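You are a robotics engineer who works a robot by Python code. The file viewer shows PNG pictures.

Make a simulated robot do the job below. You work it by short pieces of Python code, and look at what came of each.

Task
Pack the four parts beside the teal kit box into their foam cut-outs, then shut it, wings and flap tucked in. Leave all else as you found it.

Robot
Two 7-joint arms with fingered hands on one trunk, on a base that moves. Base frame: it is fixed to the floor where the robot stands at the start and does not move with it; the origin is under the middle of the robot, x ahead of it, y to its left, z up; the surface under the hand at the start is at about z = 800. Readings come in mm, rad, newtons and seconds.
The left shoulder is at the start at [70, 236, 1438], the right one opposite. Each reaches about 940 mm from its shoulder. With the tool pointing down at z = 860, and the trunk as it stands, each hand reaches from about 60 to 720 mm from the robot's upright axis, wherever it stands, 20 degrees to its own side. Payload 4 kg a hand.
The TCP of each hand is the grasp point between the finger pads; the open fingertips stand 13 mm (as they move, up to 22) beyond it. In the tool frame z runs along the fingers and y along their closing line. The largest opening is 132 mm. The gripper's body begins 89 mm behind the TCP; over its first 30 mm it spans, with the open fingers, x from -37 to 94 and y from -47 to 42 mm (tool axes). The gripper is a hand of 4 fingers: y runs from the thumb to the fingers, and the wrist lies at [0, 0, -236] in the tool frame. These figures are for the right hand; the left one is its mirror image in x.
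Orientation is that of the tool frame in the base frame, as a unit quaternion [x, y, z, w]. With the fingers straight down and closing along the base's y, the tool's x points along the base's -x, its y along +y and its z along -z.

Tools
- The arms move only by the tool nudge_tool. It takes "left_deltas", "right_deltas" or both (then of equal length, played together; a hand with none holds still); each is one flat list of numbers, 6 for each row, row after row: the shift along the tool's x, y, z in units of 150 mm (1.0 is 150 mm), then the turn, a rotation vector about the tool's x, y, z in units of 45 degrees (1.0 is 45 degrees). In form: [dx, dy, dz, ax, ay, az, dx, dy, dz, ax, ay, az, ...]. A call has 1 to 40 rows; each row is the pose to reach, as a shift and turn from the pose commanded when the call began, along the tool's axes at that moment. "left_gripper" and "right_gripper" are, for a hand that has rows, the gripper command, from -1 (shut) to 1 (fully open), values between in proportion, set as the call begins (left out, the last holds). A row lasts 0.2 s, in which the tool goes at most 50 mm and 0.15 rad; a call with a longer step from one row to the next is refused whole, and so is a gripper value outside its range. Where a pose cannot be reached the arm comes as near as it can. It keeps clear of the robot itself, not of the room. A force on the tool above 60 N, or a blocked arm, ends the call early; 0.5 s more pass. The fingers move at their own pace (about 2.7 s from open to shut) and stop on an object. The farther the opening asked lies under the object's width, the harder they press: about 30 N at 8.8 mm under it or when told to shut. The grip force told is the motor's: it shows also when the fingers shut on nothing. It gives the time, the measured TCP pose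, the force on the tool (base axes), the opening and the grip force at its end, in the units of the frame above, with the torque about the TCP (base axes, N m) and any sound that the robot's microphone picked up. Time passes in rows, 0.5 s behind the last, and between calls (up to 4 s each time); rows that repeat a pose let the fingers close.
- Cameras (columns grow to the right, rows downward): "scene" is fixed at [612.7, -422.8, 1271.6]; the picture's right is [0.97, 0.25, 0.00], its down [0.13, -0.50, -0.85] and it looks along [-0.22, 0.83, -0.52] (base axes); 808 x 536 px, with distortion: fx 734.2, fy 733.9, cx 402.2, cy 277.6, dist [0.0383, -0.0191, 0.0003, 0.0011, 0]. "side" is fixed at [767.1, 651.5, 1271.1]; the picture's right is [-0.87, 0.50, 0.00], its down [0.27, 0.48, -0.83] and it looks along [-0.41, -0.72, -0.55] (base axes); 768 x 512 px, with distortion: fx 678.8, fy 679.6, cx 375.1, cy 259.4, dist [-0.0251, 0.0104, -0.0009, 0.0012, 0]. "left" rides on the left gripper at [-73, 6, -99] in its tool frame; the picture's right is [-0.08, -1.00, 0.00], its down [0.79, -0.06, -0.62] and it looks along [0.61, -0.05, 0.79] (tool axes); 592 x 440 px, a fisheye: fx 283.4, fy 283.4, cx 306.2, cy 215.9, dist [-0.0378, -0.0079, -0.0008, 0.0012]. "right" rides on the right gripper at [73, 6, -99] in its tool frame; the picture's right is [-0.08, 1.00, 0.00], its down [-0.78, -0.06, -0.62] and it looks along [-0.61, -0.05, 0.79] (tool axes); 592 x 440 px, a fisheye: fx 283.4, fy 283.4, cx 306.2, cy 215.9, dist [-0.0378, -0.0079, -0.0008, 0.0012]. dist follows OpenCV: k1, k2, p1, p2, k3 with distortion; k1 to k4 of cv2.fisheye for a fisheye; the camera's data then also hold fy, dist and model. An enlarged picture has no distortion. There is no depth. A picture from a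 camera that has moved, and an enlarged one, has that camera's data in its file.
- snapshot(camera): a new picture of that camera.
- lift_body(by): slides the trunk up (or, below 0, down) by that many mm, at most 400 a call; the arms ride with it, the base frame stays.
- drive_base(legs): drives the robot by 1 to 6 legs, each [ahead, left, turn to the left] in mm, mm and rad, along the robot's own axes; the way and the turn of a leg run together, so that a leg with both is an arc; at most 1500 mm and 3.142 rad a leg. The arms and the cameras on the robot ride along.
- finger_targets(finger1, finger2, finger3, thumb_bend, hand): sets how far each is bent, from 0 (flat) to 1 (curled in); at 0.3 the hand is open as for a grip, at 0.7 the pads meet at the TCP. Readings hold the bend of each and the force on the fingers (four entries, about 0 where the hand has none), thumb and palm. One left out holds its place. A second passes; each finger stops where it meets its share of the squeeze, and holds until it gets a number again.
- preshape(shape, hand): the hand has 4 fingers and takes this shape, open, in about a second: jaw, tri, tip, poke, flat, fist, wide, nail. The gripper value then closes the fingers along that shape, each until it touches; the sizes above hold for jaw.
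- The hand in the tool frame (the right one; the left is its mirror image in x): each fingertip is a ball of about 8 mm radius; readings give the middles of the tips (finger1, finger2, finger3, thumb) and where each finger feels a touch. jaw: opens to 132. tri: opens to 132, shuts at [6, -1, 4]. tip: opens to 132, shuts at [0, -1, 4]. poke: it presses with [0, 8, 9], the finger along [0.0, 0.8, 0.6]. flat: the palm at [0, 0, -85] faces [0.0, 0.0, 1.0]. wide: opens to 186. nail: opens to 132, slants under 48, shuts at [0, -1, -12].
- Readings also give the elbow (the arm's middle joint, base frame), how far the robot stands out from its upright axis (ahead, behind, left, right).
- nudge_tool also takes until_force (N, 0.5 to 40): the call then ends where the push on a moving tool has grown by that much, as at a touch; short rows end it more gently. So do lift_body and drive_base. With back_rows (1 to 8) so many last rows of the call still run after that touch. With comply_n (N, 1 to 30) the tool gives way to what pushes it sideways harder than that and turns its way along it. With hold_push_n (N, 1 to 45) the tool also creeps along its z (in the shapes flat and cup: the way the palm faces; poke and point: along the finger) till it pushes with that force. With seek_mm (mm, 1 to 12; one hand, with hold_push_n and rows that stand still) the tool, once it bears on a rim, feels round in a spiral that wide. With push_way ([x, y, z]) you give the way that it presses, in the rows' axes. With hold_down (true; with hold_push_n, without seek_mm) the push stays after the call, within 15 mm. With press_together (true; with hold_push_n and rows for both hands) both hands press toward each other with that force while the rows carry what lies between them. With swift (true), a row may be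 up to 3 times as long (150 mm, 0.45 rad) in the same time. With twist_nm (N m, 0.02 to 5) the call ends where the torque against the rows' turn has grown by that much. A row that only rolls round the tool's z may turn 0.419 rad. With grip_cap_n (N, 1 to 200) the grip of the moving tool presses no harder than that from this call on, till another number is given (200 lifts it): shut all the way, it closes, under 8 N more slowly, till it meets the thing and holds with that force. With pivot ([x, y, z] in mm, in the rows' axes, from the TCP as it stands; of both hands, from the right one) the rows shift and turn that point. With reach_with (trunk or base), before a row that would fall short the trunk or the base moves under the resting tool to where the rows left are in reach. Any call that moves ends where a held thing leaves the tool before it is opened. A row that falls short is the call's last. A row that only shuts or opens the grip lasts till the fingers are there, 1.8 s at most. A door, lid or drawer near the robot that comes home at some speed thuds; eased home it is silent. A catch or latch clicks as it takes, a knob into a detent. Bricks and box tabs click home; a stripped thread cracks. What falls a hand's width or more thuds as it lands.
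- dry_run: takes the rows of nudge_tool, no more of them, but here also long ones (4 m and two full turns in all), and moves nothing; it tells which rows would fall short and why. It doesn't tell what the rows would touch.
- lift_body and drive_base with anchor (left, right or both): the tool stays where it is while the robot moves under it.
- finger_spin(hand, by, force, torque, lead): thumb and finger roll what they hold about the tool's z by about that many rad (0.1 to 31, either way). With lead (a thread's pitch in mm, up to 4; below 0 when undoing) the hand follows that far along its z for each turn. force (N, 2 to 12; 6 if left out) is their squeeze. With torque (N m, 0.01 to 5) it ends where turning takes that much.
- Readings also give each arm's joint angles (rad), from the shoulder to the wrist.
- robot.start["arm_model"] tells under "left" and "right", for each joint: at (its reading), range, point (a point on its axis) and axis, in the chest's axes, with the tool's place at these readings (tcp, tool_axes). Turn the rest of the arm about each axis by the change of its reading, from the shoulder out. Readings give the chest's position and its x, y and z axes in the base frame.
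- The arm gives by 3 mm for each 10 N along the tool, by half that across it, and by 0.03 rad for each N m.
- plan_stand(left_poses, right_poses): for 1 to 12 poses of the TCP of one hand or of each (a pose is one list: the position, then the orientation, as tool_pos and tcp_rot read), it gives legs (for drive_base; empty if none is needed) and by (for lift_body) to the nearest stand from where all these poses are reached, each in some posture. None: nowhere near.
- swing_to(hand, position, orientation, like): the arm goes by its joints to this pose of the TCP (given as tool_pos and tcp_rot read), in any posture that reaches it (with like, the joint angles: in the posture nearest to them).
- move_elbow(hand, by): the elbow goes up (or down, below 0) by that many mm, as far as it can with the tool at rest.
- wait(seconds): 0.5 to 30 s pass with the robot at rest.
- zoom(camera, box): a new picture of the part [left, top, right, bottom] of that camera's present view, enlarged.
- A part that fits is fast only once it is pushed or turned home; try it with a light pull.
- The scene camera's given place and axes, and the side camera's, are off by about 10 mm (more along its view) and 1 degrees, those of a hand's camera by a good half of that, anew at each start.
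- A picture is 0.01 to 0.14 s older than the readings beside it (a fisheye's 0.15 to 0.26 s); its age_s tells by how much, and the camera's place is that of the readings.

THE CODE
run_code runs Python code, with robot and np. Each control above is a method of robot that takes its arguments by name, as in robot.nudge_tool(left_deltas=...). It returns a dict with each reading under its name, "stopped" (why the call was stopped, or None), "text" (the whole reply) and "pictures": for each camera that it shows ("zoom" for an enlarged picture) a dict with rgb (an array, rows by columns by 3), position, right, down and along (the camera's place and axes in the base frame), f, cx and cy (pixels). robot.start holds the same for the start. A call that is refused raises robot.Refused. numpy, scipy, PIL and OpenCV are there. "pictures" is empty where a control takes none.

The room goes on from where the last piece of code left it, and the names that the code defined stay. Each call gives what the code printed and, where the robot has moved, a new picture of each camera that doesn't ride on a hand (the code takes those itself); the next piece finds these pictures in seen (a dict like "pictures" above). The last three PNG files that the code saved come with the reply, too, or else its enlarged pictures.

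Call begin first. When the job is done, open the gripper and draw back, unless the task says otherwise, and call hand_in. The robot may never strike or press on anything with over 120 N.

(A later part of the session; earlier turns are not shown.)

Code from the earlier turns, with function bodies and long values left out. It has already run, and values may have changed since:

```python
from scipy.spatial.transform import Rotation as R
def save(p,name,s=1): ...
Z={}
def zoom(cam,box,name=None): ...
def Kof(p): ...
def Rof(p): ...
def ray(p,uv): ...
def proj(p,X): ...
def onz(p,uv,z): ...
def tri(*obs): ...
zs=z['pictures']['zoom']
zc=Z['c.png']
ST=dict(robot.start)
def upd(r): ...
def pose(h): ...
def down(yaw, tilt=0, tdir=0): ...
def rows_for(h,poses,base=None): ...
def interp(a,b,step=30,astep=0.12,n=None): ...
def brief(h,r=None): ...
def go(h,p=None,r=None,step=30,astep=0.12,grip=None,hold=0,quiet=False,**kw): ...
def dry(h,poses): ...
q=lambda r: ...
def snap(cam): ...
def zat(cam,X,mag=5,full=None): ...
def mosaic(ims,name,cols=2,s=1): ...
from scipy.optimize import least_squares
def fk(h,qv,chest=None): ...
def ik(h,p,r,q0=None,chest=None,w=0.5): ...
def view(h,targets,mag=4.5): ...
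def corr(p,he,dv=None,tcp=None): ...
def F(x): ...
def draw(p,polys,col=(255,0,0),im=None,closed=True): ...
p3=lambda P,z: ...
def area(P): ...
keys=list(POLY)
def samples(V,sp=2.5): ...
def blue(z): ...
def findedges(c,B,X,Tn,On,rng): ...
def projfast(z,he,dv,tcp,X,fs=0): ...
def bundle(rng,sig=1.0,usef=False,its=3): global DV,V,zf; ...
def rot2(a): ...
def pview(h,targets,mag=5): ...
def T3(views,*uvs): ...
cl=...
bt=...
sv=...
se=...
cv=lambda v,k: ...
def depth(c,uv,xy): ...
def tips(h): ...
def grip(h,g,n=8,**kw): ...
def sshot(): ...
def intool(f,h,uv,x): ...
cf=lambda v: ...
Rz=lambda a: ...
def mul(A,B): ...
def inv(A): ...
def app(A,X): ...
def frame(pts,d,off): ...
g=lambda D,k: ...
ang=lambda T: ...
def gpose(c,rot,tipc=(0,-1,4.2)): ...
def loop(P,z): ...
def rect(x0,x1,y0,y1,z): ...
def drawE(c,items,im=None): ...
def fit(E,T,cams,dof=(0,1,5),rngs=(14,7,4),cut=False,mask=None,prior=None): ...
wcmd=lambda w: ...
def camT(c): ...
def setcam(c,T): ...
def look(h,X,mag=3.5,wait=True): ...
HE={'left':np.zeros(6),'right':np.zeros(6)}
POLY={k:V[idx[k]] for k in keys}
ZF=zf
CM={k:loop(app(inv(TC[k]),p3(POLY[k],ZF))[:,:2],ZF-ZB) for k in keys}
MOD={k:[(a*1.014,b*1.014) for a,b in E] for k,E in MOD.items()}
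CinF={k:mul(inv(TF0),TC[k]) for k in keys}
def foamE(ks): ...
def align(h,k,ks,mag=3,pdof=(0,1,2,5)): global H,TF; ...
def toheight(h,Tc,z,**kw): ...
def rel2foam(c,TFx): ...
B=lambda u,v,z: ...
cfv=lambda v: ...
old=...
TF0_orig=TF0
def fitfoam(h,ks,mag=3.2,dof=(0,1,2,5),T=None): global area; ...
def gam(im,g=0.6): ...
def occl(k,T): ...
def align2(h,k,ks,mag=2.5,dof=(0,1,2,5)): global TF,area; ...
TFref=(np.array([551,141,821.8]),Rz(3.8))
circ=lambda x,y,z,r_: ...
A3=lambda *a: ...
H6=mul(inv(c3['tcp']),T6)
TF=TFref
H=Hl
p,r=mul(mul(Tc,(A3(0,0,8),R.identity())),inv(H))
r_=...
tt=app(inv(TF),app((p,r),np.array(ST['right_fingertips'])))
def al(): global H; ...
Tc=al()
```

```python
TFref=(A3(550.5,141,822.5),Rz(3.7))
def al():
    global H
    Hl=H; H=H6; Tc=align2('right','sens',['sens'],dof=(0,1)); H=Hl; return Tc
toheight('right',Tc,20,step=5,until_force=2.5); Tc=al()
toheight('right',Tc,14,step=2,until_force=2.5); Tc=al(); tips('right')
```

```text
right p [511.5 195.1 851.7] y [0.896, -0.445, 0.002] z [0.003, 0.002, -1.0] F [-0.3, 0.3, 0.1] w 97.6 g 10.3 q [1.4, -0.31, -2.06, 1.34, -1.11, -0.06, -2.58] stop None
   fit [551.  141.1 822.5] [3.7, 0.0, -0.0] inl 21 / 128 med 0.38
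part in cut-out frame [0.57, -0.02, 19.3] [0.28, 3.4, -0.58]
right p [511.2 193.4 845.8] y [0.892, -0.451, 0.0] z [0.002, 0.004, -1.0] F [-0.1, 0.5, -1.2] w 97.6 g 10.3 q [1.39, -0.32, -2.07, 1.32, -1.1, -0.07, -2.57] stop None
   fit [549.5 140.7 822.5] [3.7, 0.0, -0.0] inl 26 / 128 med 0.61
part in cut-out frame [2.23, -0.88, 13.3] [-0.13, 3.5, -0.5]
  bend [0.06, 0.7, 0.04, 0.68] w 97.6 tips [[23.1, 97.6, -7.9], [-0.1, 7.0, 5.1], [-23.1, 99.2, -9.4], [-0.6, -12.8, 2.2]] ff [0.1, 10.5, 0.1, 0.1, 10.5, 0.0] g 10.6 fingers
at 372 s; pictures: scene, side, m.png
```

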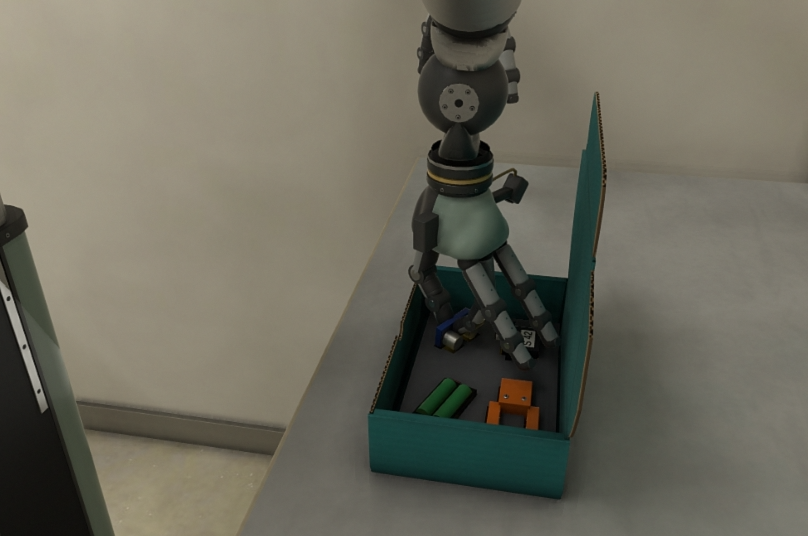

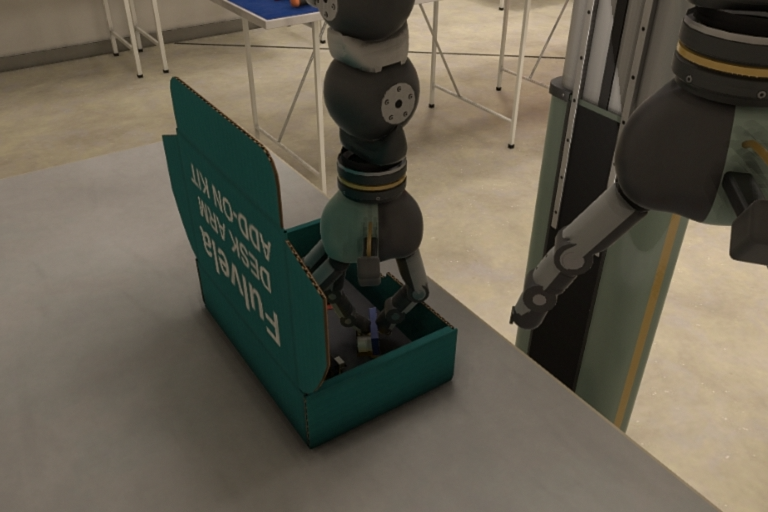

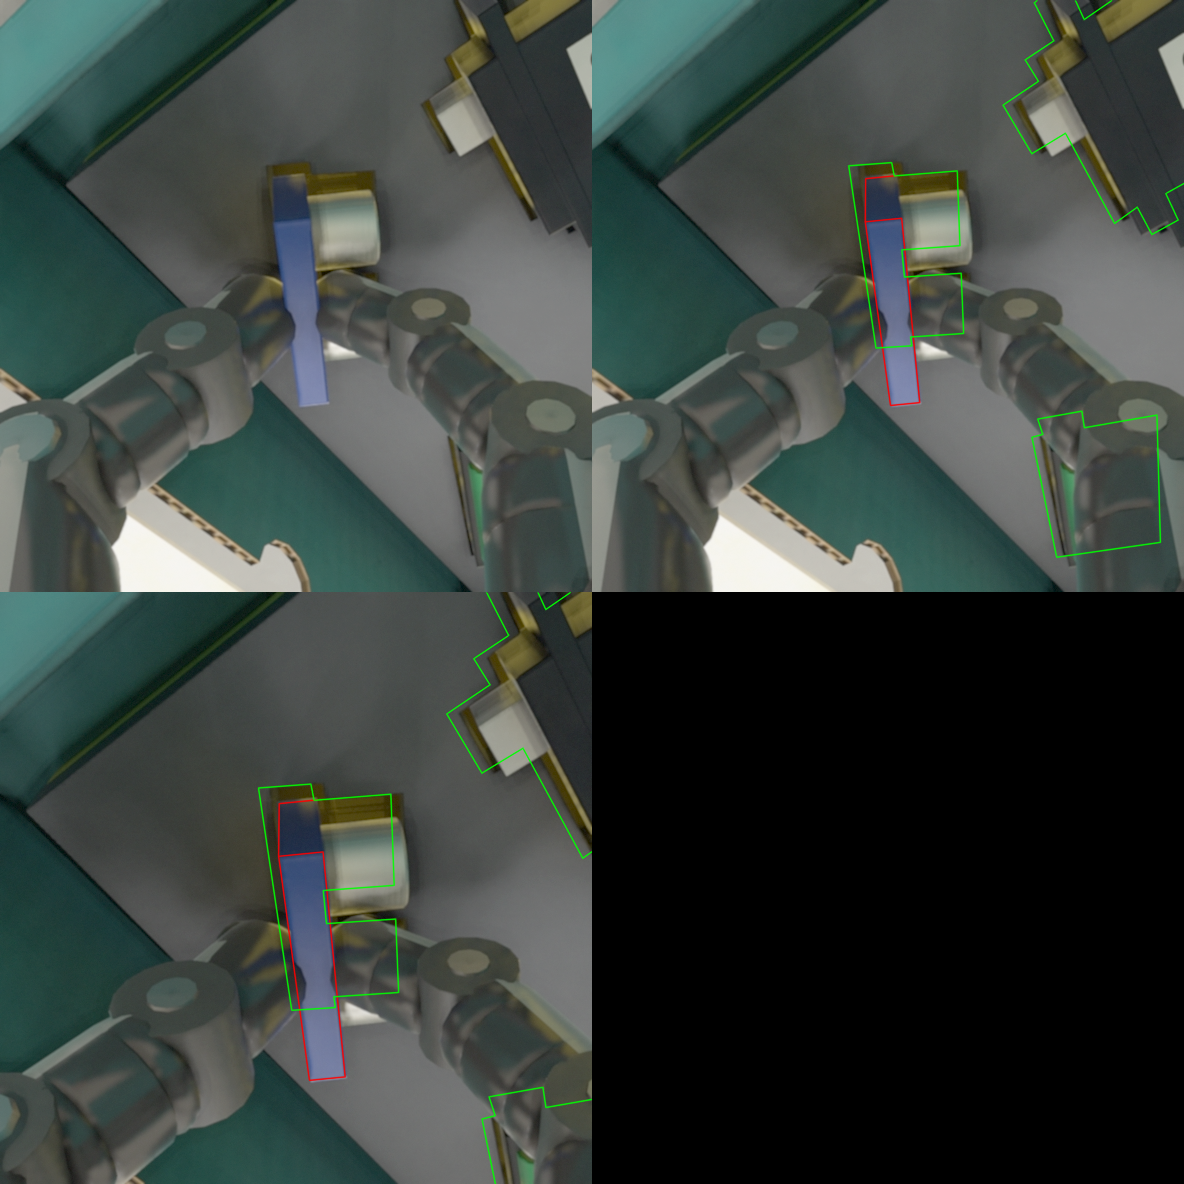

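```python
c=look('right',app(mul(pose('right'),H),[0,0,15]),2.5,wait=False)
Tc0=mul(TF,CinF['sens']); cp=app(Tc0,np.array([e[0] for e in CM['sens']]))
obs=onz(c,[(266,165),(310,162),(374,171)],822.5); mdl=cp[[9,10,0]]; print(obs-mdl)
dxy=(obs-mdl).mean(0); TF=(TF[0]+dxy,TF[1]); Tc=mul(TF,CinF['sens']); print(mul(inv(Tc),mul(c['tcp'],H6))[0])
save(drawE(c,[(MOD['sens'],mul(c['tcp'],H6),(255,0,0)),(foamE(keys),TF,(0,255,0))],gam(c['rgb'])),'a.png',1.5)
rel=mul(inv(Tc),mul(c['tcp'],H6))[0]; assert np.linalg.norm(rel[:2])<1.6
toheight('right',Tc,12.8,step=1,until_force=2.5)
toheight('right',Tc,6,step=1,until_force=2.5); tips('right')
c=look('right',app(mul(pose('right'),H),[0,0,15]),2.5)
mosaic([gam(c['rgb']),drawE(c,[(MOD['sens'],mul(c['tcp'],H6),(255,0,0)),(foamE(keys),TF,(0,255,0))],gam(c['rgb']))],'m.png'); print(mul(inv(Tc),mul(c['tcp'],H6))[0])
```

```text
[[ 0.7 -0.6  0. ]
 [ 0.9 -0.7  0. ]
 [ 0.5 -0.7  0. ]]
[ 1.3 -0.6 13.3]
right p [509.4 195.9 845.6] y [0.892, -0.451, 0.0] z [0.002, 0.004, -1.0] F [0.9, -0.8, -2.0] w 97.6 g 11.0 q [1.39, -0.32, -2.07, 1.32, -1.1, -0.07, -2.57] stop None
right p [511.6 194.1 838.3] y [0.892, -0.451, 0.0] z [0.002, 0.004, -1.0] F [0.1, 0.4, 0.4] w 97.6 g 9.9 q [1.38, -0.32, -2.08, 1.3, -1.09, -0.07, -2.58] stop None
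  bend [0.06, 0.7, 0.04, 0.68] w 97.6 tips [[23.1, 97.6, -7.9], [-0.1, 7.0, 5.1], [-23.1, 99.2, -9.4], [-0.6, -12.8, 2.2]] ff [0.1, 10.5, 0.1, 0.0, 10.5, 0.1] g 9.9 fingers
[1.5 0.1 5.8]
at 375 s; pictures: scene, side, a.png, m.png
```

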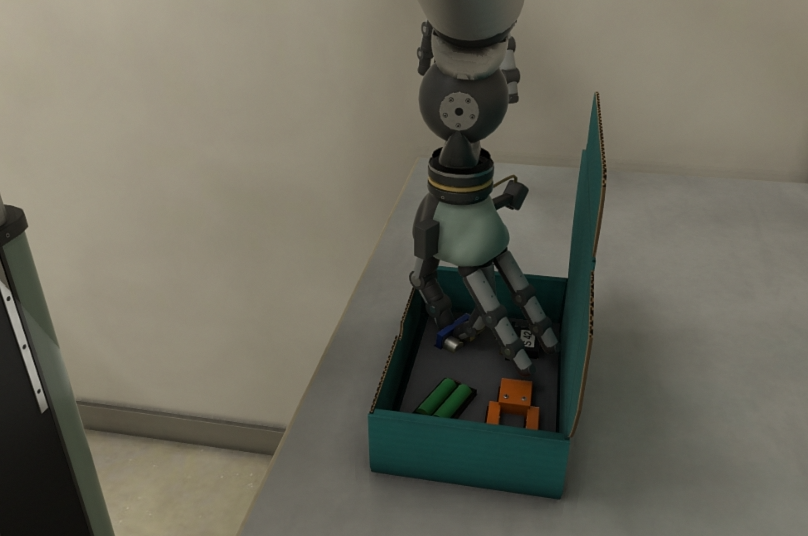

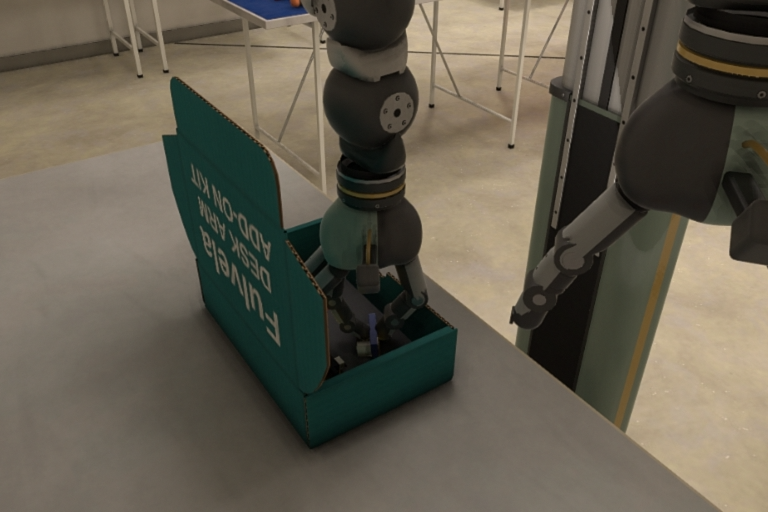

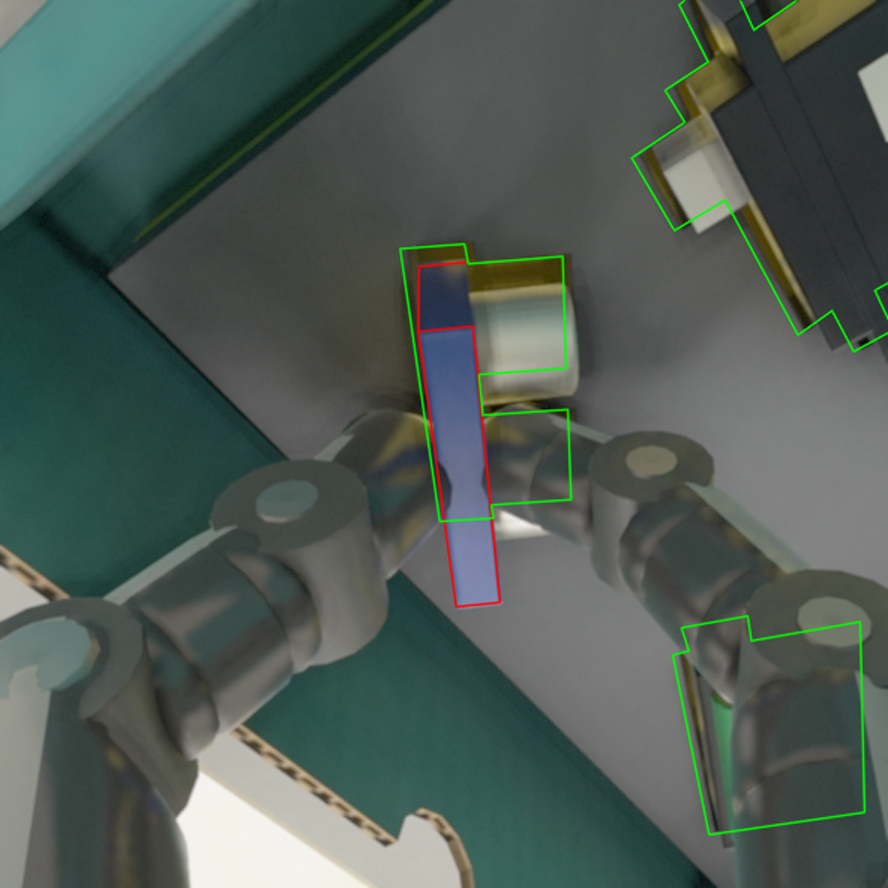

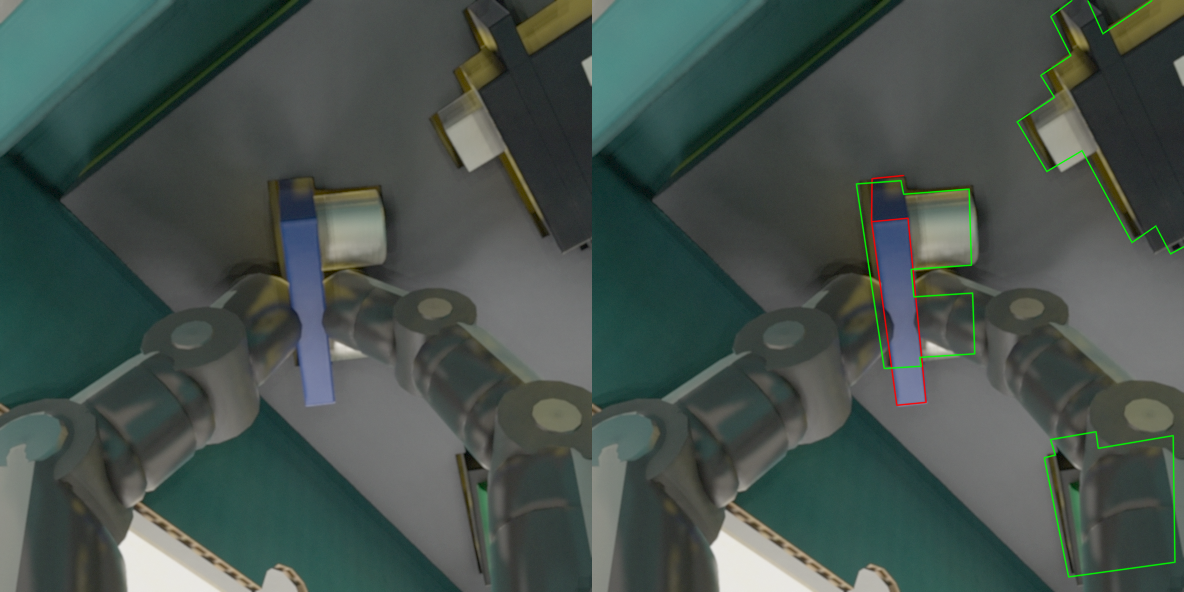

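```python
upd(robot.finger_targets(finger2=.66,thumb_bend=.655,hand='right')); tips('right'); brief('right')
upd(robot.wait(seconds=1)); tips('right')
assert ST['right_finger forces'][1]<1
go('right',pose('right')[0]+[0,0,25],step=5,until_force=4)
go('right',pose('right')[0]+[-15,0,60],step=15,quiet=True)
go('right',(490,135,935),down(180,20,0),step=20,quiet=True)
upd(robot.preshape(shape='jaw',hand='right'))
def allparts(h,mag=4):
    upd(robot.wait(seconds=.5)); return {k:look(h,app(mul(TFref,CinF[k]),[0,-15*(k=='claw'),15]),mag,wait=False) for k in keys}
PA=allparts('right'); mosaic([gam(v['rgb'],.75) for v in PA.values()],'m.png')
go('right',(500,135,940),down(90),quiet=True); PB=allparts('right')
go('right',(500,135,940),down(0),quiet=True); PC=allparts('right'); mosaic([gam(v['rgb'],.75) for v in PC.values()],'m2.png')
go('right',(420,-150,980),down(90),quiet=True)
zoom('scene',[400,300,590,440],'a.png')
```

```text
bend [0.06, 0.67, 0.04, 0.64] w 103.8 tips [[23.1, 97.6, -7.9], [0.2, 14.3, 5.4], [-23.1, 99.2, -9.4], [-0.4, -18.2, 3.0]] ff [0.1, 0.0, 0.0, 0.1, 0.1, 0.0] g 0.0 fingers
right p [511.8 193.9 838.5] y [0.892, -0.451, 0.0] z [0.002, 0.004, -1.0] F [0.0, 0.9, -0.5] w 103.8 g 0.0 q [1.38, -0.32, -2.08, 1.3, -1.09, -0.07, -2.58] stop None
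  bend [0.06, 0.66, 0.04, 0.65] w 103.8 tips [[23.1, 97.6, -7.9], [0.2, 14.3, 5.4], [-23.1, 99.2, -9.4], [-0.4, -18.2, 3.0]] ff [0.0, 0.1, 0.0, 0.1, 0.0, 0.0] g 0.0 fingers
right p [511.3 193.2 864.3] y [0.892, -0.451, 0.0] z [0.002, 0.004, -1.0] F [-0.3, 0.2, -0.4] w 103.8 g 0.1 q [1.43, -0.3, -2.04, 1.36, -1.13, -0.06, -2.55] stop None
at 395 s; pictures: scene, side, m.png, m2.png, a.png
```

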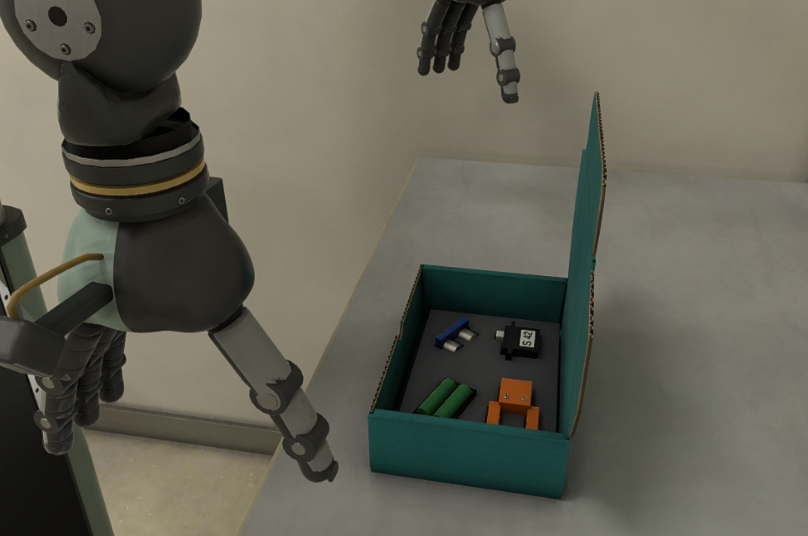

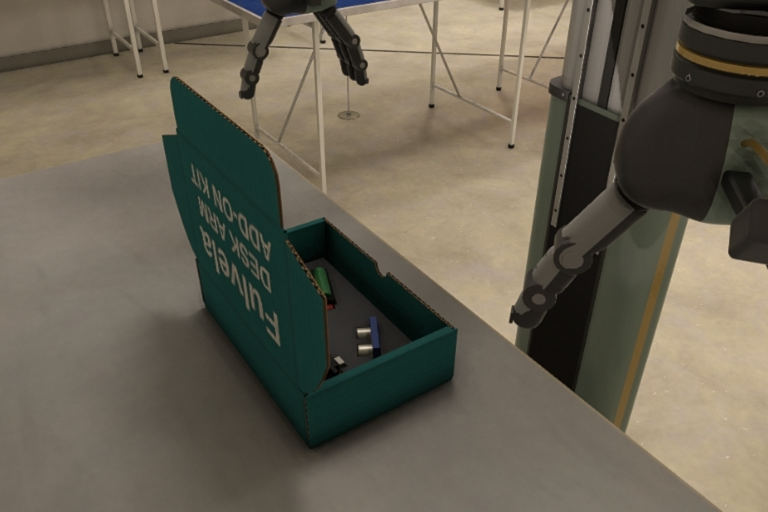

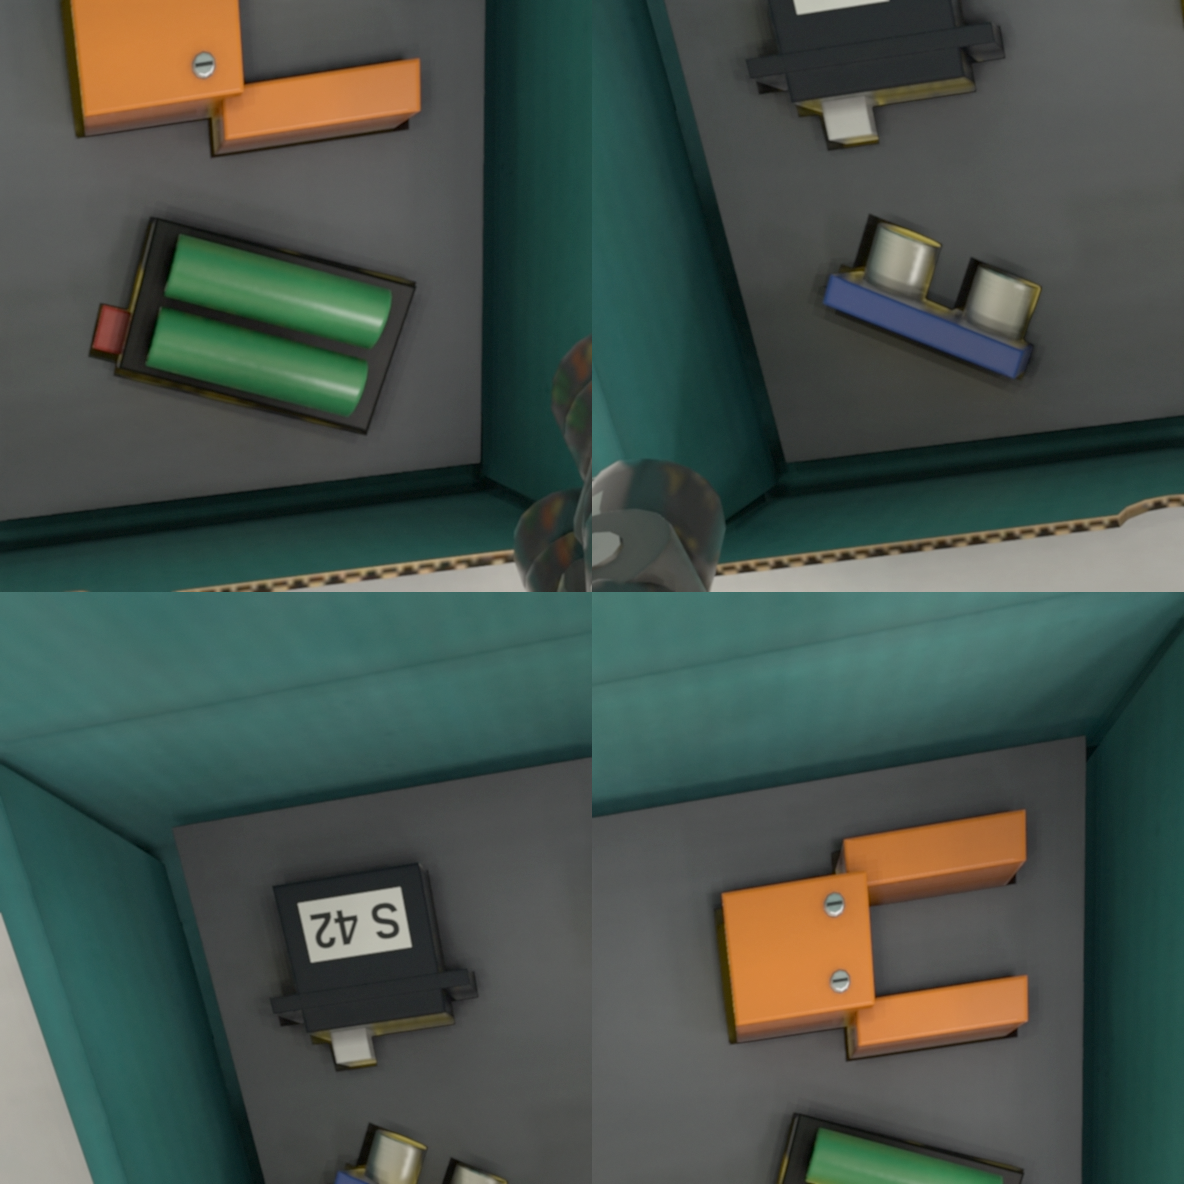

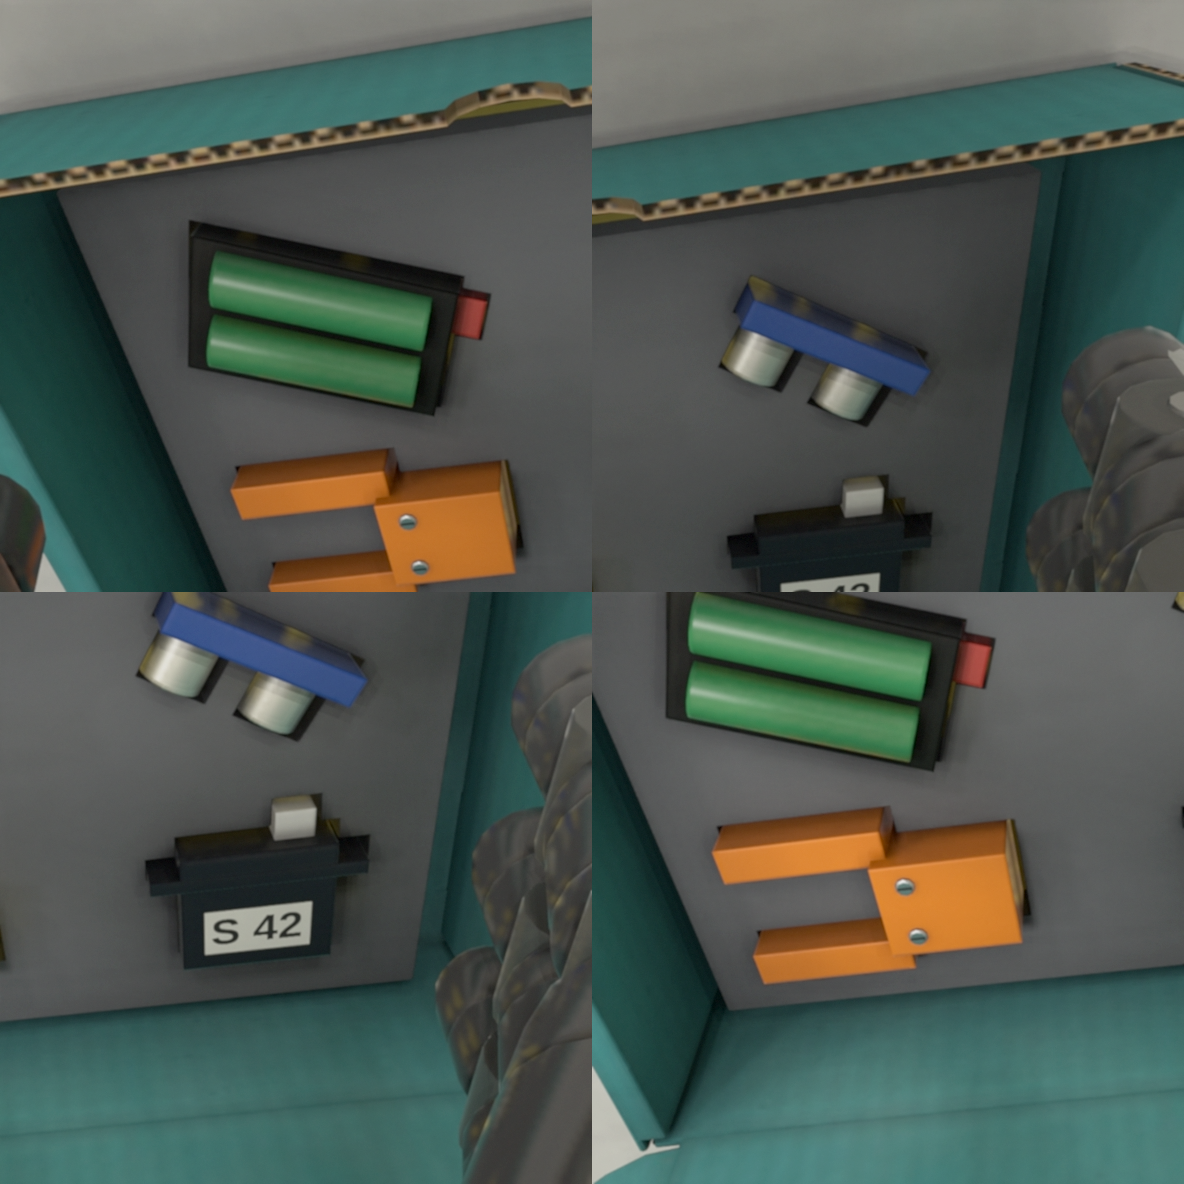

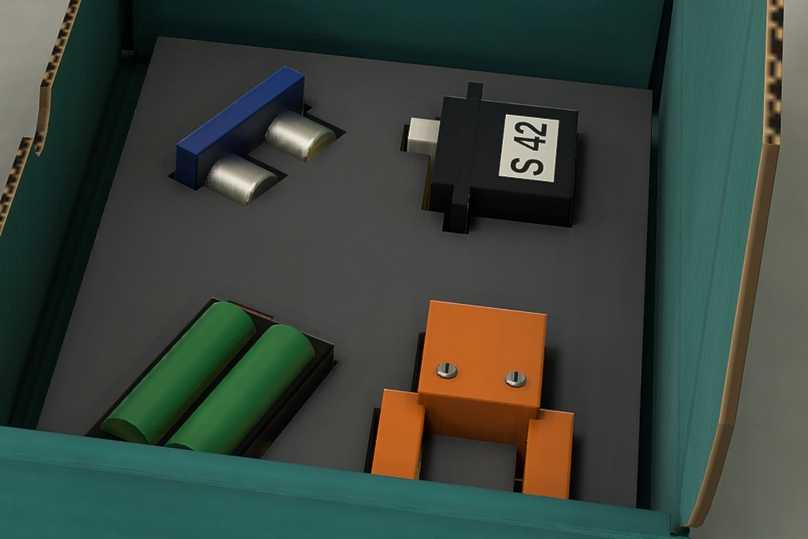

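```python
MOD['sens']=rect(-3.5,3.5,-23.9,23.9,21.3)
for k in keys:
    Tc=mul(TFref,CinF[k]); T=fit(MOD[k],Tc,[PA[k],PB[k],PC[k]],range(6),(12,8,5)); rel=mul(inv(Tc),T); print(k,rel[0],np.round(rel[1].as_euler('zyx',degrees=True),1))
print('foam corners',tri((PA['claw'],(1086-592,736-592)),(PC['claw'],(728-592,1010-592))),tri((PA['servo'],(174,828-592)),(PC['servo'],(413,980-592))))
print('claw top',tri((PA['claw'],(722-592,893-592)),(PC['claw'],(1021-592,942-592))),tri((PA['claw'],(1025-592,810-592)),(PC['claw'],(764-592,984-592))),tri((PA['claw'],(1028-592,1020-592)),(PC['claw'],(712-592,852-592))))
print('servo top',tri((PA['servo'],(274,886-592)),(PC['servo'],(330,954-592))),tri((PA['servo'],(417,863-592)),(PC['servo'],(184,969-592))))
zoom('scene',[520,80,660,460],'a.png'); zoom('side',[140,60,470,460],'b.png'); save(PC['servo']['full'],'c.png',2)
```

```text
fit [521.7  86.9 812.8] [-17.32, -0.15, -0.1] inl 308 / 501 med 0.84
batt [-0.6 -0.1  1.6] [-0.5 -0.2 -0.1]
   fit [507.6 195.6 812.8] [-25.53, 3.33, 2.27] inl 230 / 252 med 0.32
sens [-0.3 -1.4  1.6] [1.4 4.  0.5]
   fit [581.1 200.7 808.9] [3.13, -2.06, -0.04] inl 352 / 552 med 0.76
servo [ 2.6 -0.2 -2.3] [-0.2 -2.1 -0.2]
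   fit [586.3 110.3 811.7] [3.5, -1.62, 0.38] inl 545 / 762 med 0.75
claw [ 2.7 -1.2  0.5] [ 0.4 -1.6  0.3]
foam corners (array([627.9,  38.4, 820.2]), [0.4, 0.4]) (array([615.5, 248.6, 820.8]), [0.4, 0.4])
claw top (array([599. , 127.1, 832.4]), [0.7, 0.7]) (array([611.2,  54.8, 829. ]), [0.4, 0.4]) (array([566.7,  52.2, 829.3]), [0.3, 0.3])
servo top (array([597.3, 220.3, 829.1]), [0.6, 0.6]) (array([599.4, 180.3, 829.5]), [0.9, 0.9])
at 395 s; pictures: a.png, b.png, c.png
```

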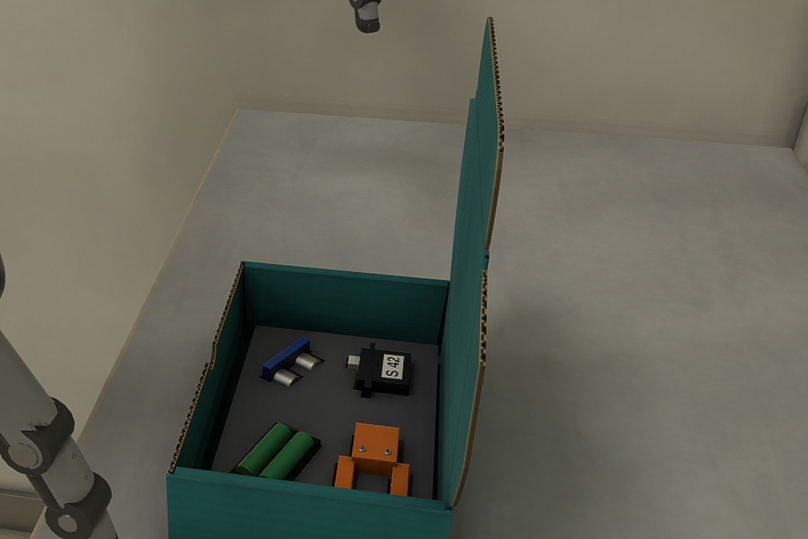

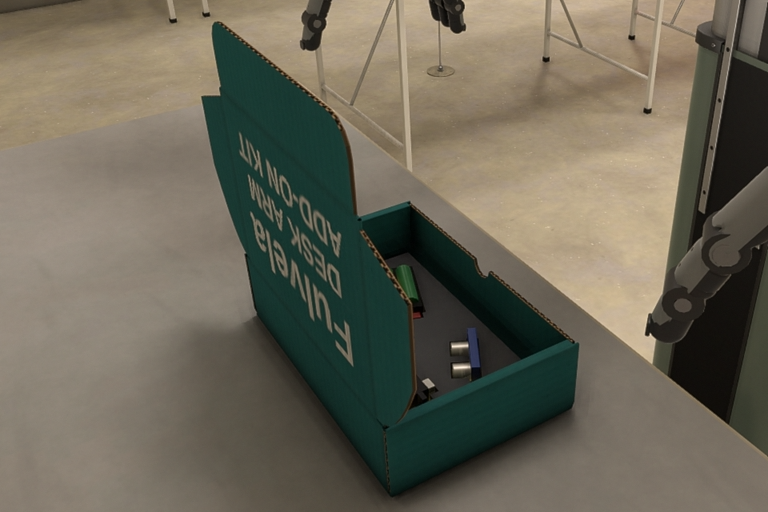

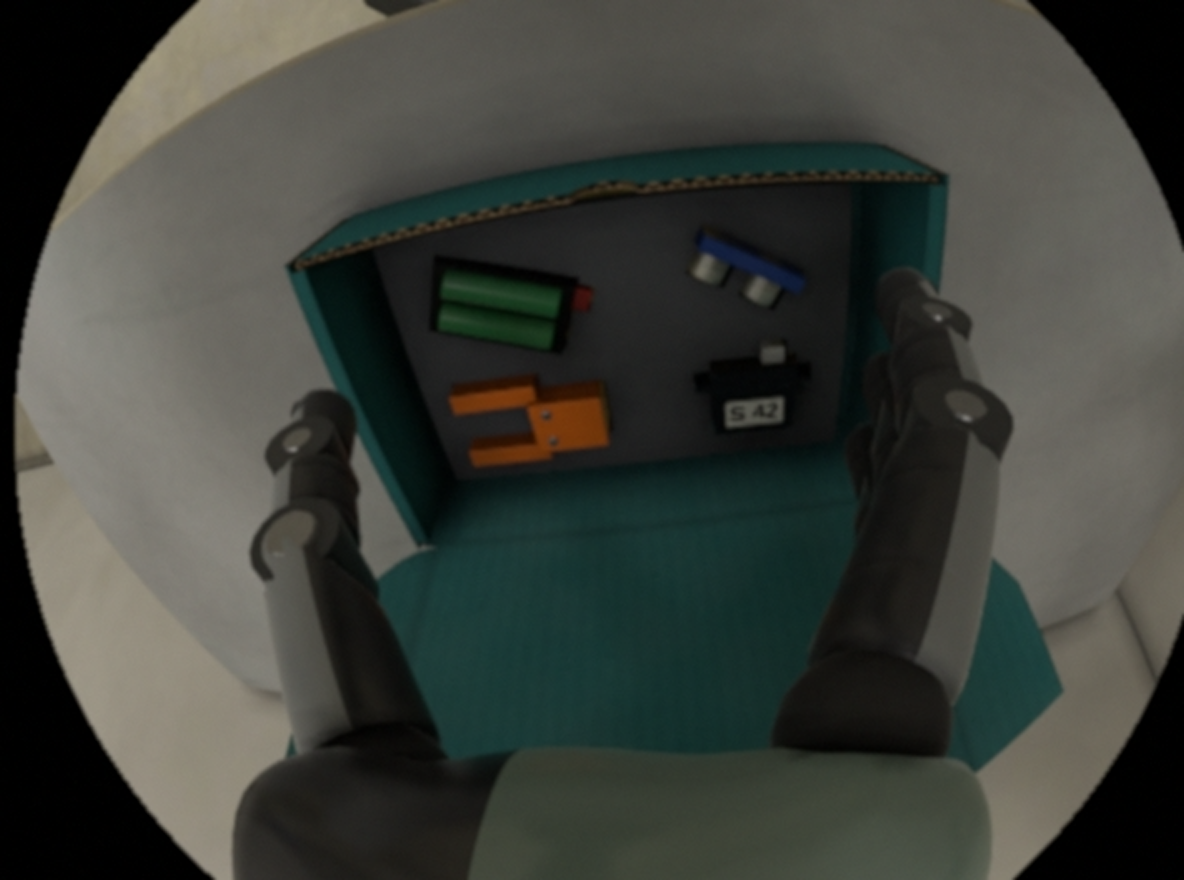

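```python
go('right',(450,-60,1020),down(0),quiet=True)
go('right',(470,0,1030),down(10,35,10))
La=look('right',(625,40,965),1.6)
go('right',(480,200,1030),down(0,35,0))
Lb=look('right',(615,250,965),1.6); Lb2=look('right',(625,40,965),1.8)
go('right',(480,100,930),down(0,35,0))
Lc=look('right',(615,250,965),1.6); Lc2=look('right',(625,40,965),1.6)
mosaic([La['full'],Lb['full'],Lc['full']],'r.png',2)
mosaic([gam(x['rgb'],.7) for x in(La,Lb2,Lc2)],'m.png',3); mosaic([gam(x['rgb'],.7) for x in(Lb,Lc)],'m2.png',2)
```

```text
right p [ 458.5  -34.6 1023.1] y [-0.08, 0.997, 0.014] z [0.257, 0.034, -0.966] F [0.3, 0.5, 0.2] w 131.8 g 0.1 q [1.71, 0.27, -1.86, 2.52, -1.45, -0.35, 2.17] stop None
right p [ 473.4  133.1 1026.6] y [-0.022, 1.0, -0.004] z [0.49, 0.008, -0.872] F [0.2, 0.3, 0.0] w 131.8 g 0.1 q [1.85, -0.4, -1.91, 2.09, -1.46, -0.32, 2.49] stop None
right p [ 475.2  129.9 1021.4] y [-0.025, 1.0, -0.0] z [0.5, 0.012, -0.866] F [0.3, -0.7, -0.1] w 131.8 g 0.0 q [1.84, -0.41, -1.94, 2.1, -1.46, -0.35, 2.51] stop None
at 404 s; pictures: scene, side, r.png, m.png, m2.png
```

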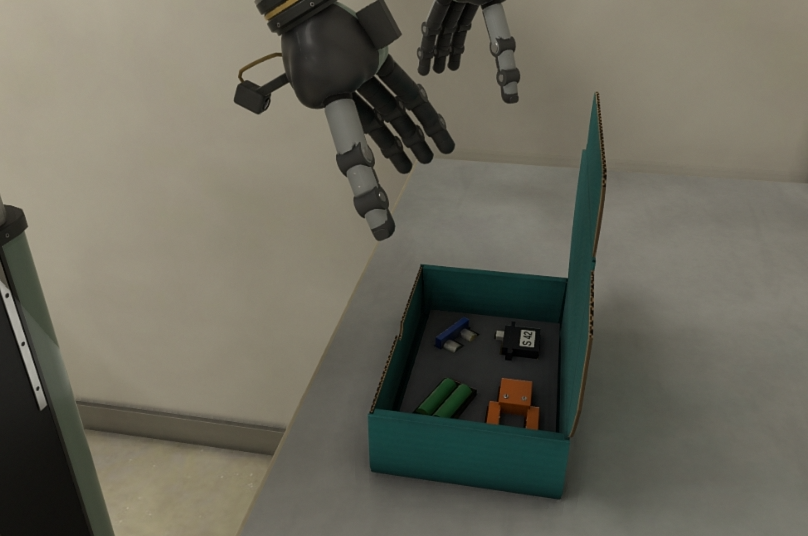

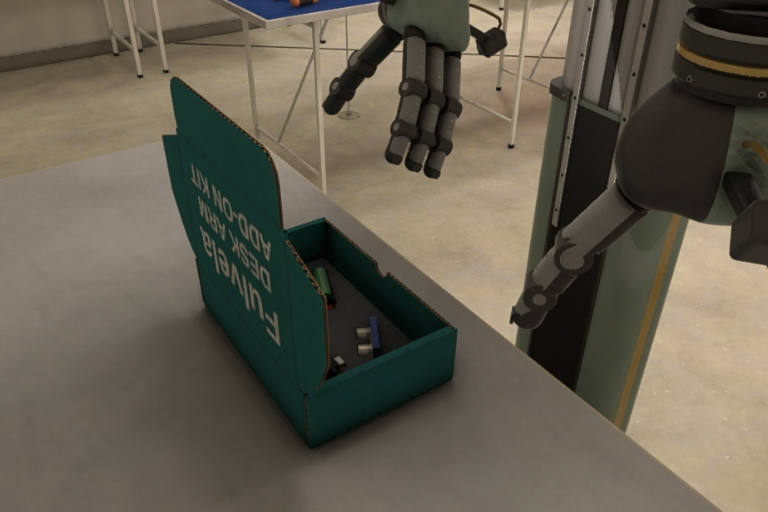

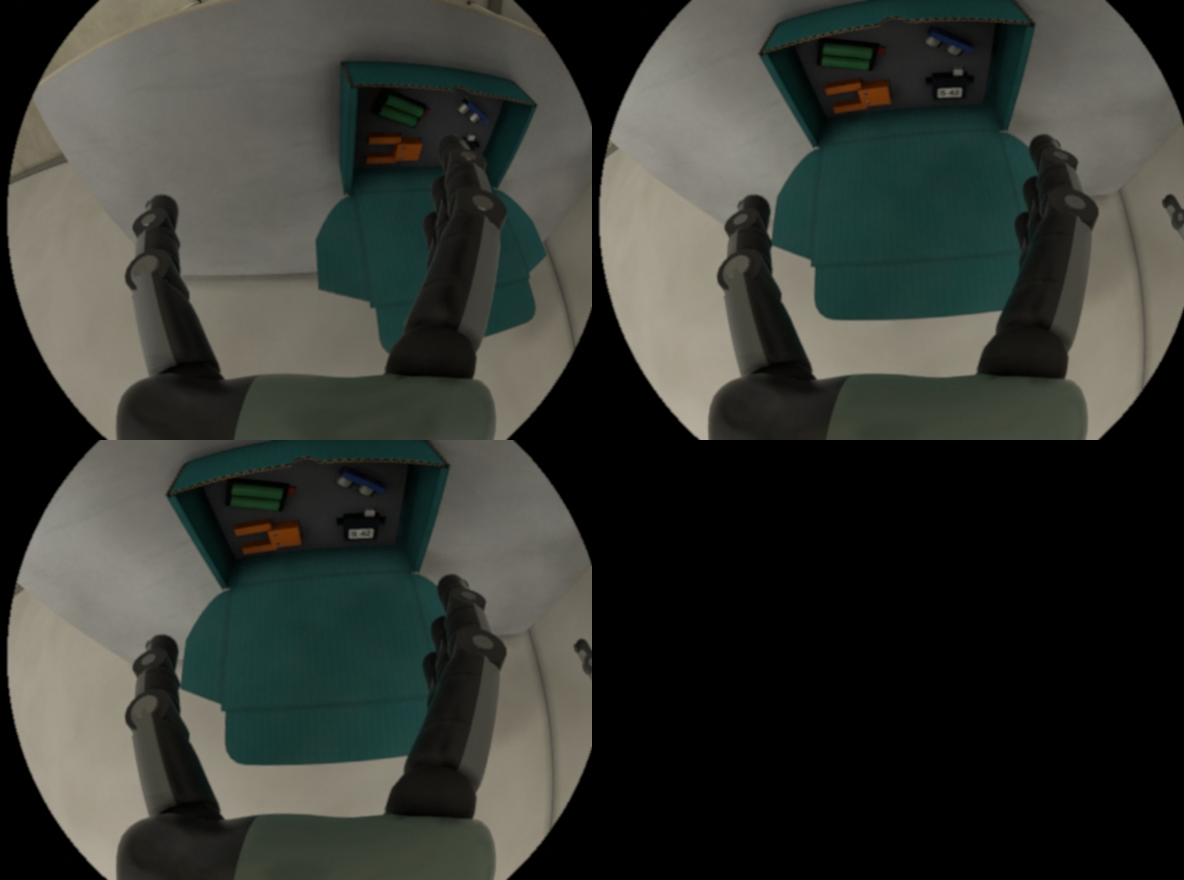

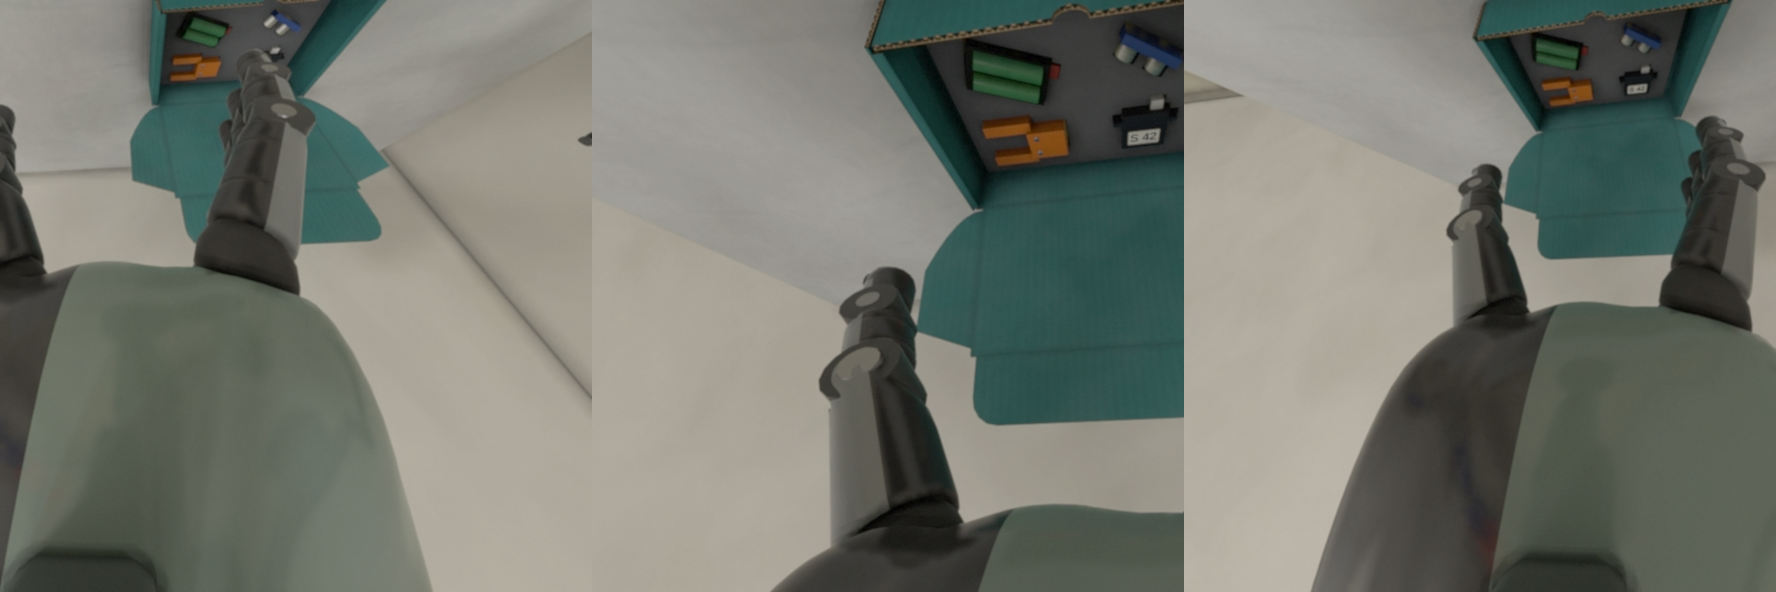

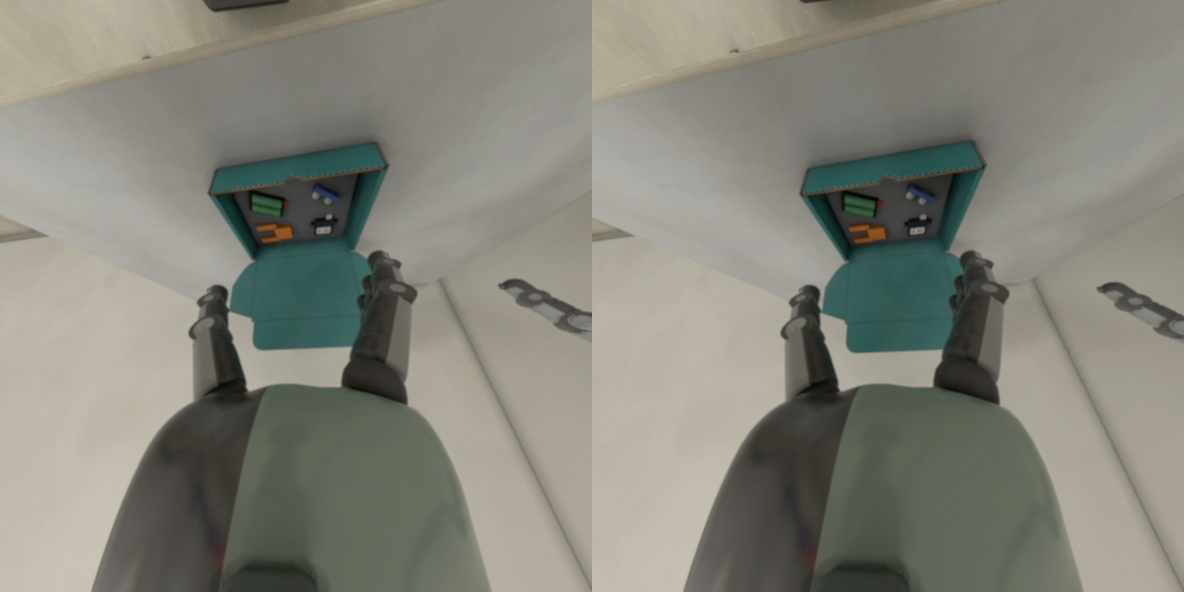

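```python
Za=Z['a.png'] if Z['a.png']['f']>4500 and False else None
# start-time zooms were overwritten in Z, so rebuild their intrinsics from the boxes
def fakezoom(cam,box):
    z=robot.zoom(camera=cam,box=box)['pictures']['zoom']; z.pop('rgb'); return z
Za=fakezoom('scene',[570,180,690,260]); Zb=fakezoom('side',[0,165,180,285])
F0=lambda u,v,z:app(TF0_orig,[u,v,z])
so=[(zs,(515,190),p3(POLY['servo'],ZF)[0]),(zs,(512,239),p3(POLY['servo'],ZF)[1]),(zs,(498,302),p3(POLY['claw'],ZF)[0]),(zs,(432,294),p3(POLY['claw'],ZF)[11]),(zs,(389,309),p3(POLY['batt'],ZF)[0]),(zs,(302,213),p3(POLY['sens'],ZF)[8]),(zs,(362,171),p3(POLY['sens'],ZF)[9]),(zs,(295,141),F0(-68.9,104.7,0)),(zs,(552,167),F0(70.6,103.7,0)),(zs,(168,353),old[0][0]),(zs,(276,52),old[1][0])]
so+=[(Za,uv,cl[k][0]+[1.5,1,0]) for k,uv in(('C3',(346,232)),('C0',(485,234)),('C1',(526,310)),('C2',(381,310)))]
do=[(zc,(574,340),old[1][0]),(zc,(408,200),old[0][0]),(zc,(569,404),np.r_[old[1][0][:2],801])]
do+=[(Zb,uv,D[k][0]) for D,k,uv in((sv,'a',(400,77)),(sv,'b',(280,109)),(sv,'c',(311,148)),(sv,'d',(433,112)),(bt,'tipR',(671,194)),(bt,'tipL',(659,244)),(bt,'backL',(454,262)),(bt,'backR',(470,209)),(se,'nf',(196,307)),(se,'nb',(209,313)),(se,'fb',(72,391)),(se,'ff',(55,384)))]
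for nm,ob in(('scene',so),('side',do)):
    Fn=lambda he:np.r_[np.concatenate([(proj(corr(c,he),X)-uv)/c['f']*np.linalg.norm(X-c['position']) for c,uv,X in ob]),he[:3]/[8,8,25],he[3:]/.02]
    s=least_squares(Fn,np.zeros(6),x_scale=[1,1,1,.002,.002,.002]); HE[nm]=s.x; print(nm,s.x[:3],np.degrees(s.x[3:]),s.fun[:-6])
def fz(cam,box,name=None):
    z=corr(robot.zoom(camera=cam,box=box)['pictures']['zoom'],HE[cam])
    if name: save(gam(z['rgb'],.75),name)
    return z
Ld=look('right',(625,20,965),2.6); Le=look('right',(625,140,965),2.0)
mosaic([gam(Ld['rgb'],.7),gam(Le['rgb'],.7)],'m.png')
go('right',(450,-150,1000),down(90),quiet=True)
Sa=fz('scene',[440,70,760,460],'a.png'); Sb=fz('side',[140,60,470,460],'b.png')
```

```text
scene [10.1  0.4  2.2] [ 0.2 -0.3  0.1] [-0.1 -0.  -0.3  0.1  0.2 -0.   0.4 -0.   0.4  0.3 -0.6 -0.1 -0.4 -0.6 -0.1 -0.6  0.4  0.2  0.1  0.3  0.5  0.4 -0.2  0.9 -0.4 -0.2 -0.2  0.3  0.6 -0.8]
side [4.  3.8 6.6] [-0.1 -0.5  0.2] [ 0.2  0.9 -0.7 -1.   0.5  0.8 -0.8  0.2 -0.2  0.5  0.3  1.  -0.3  1.4 -0.7 -1.2 -0.1 -0.6 -0.  -0.3  0.2 -0.3 -0.   0.2  0.4 -0.5  0.2 -0.2  1.  -1. ]
at 408 s; pictures: scene, side, m.png, a.png, b.png
```

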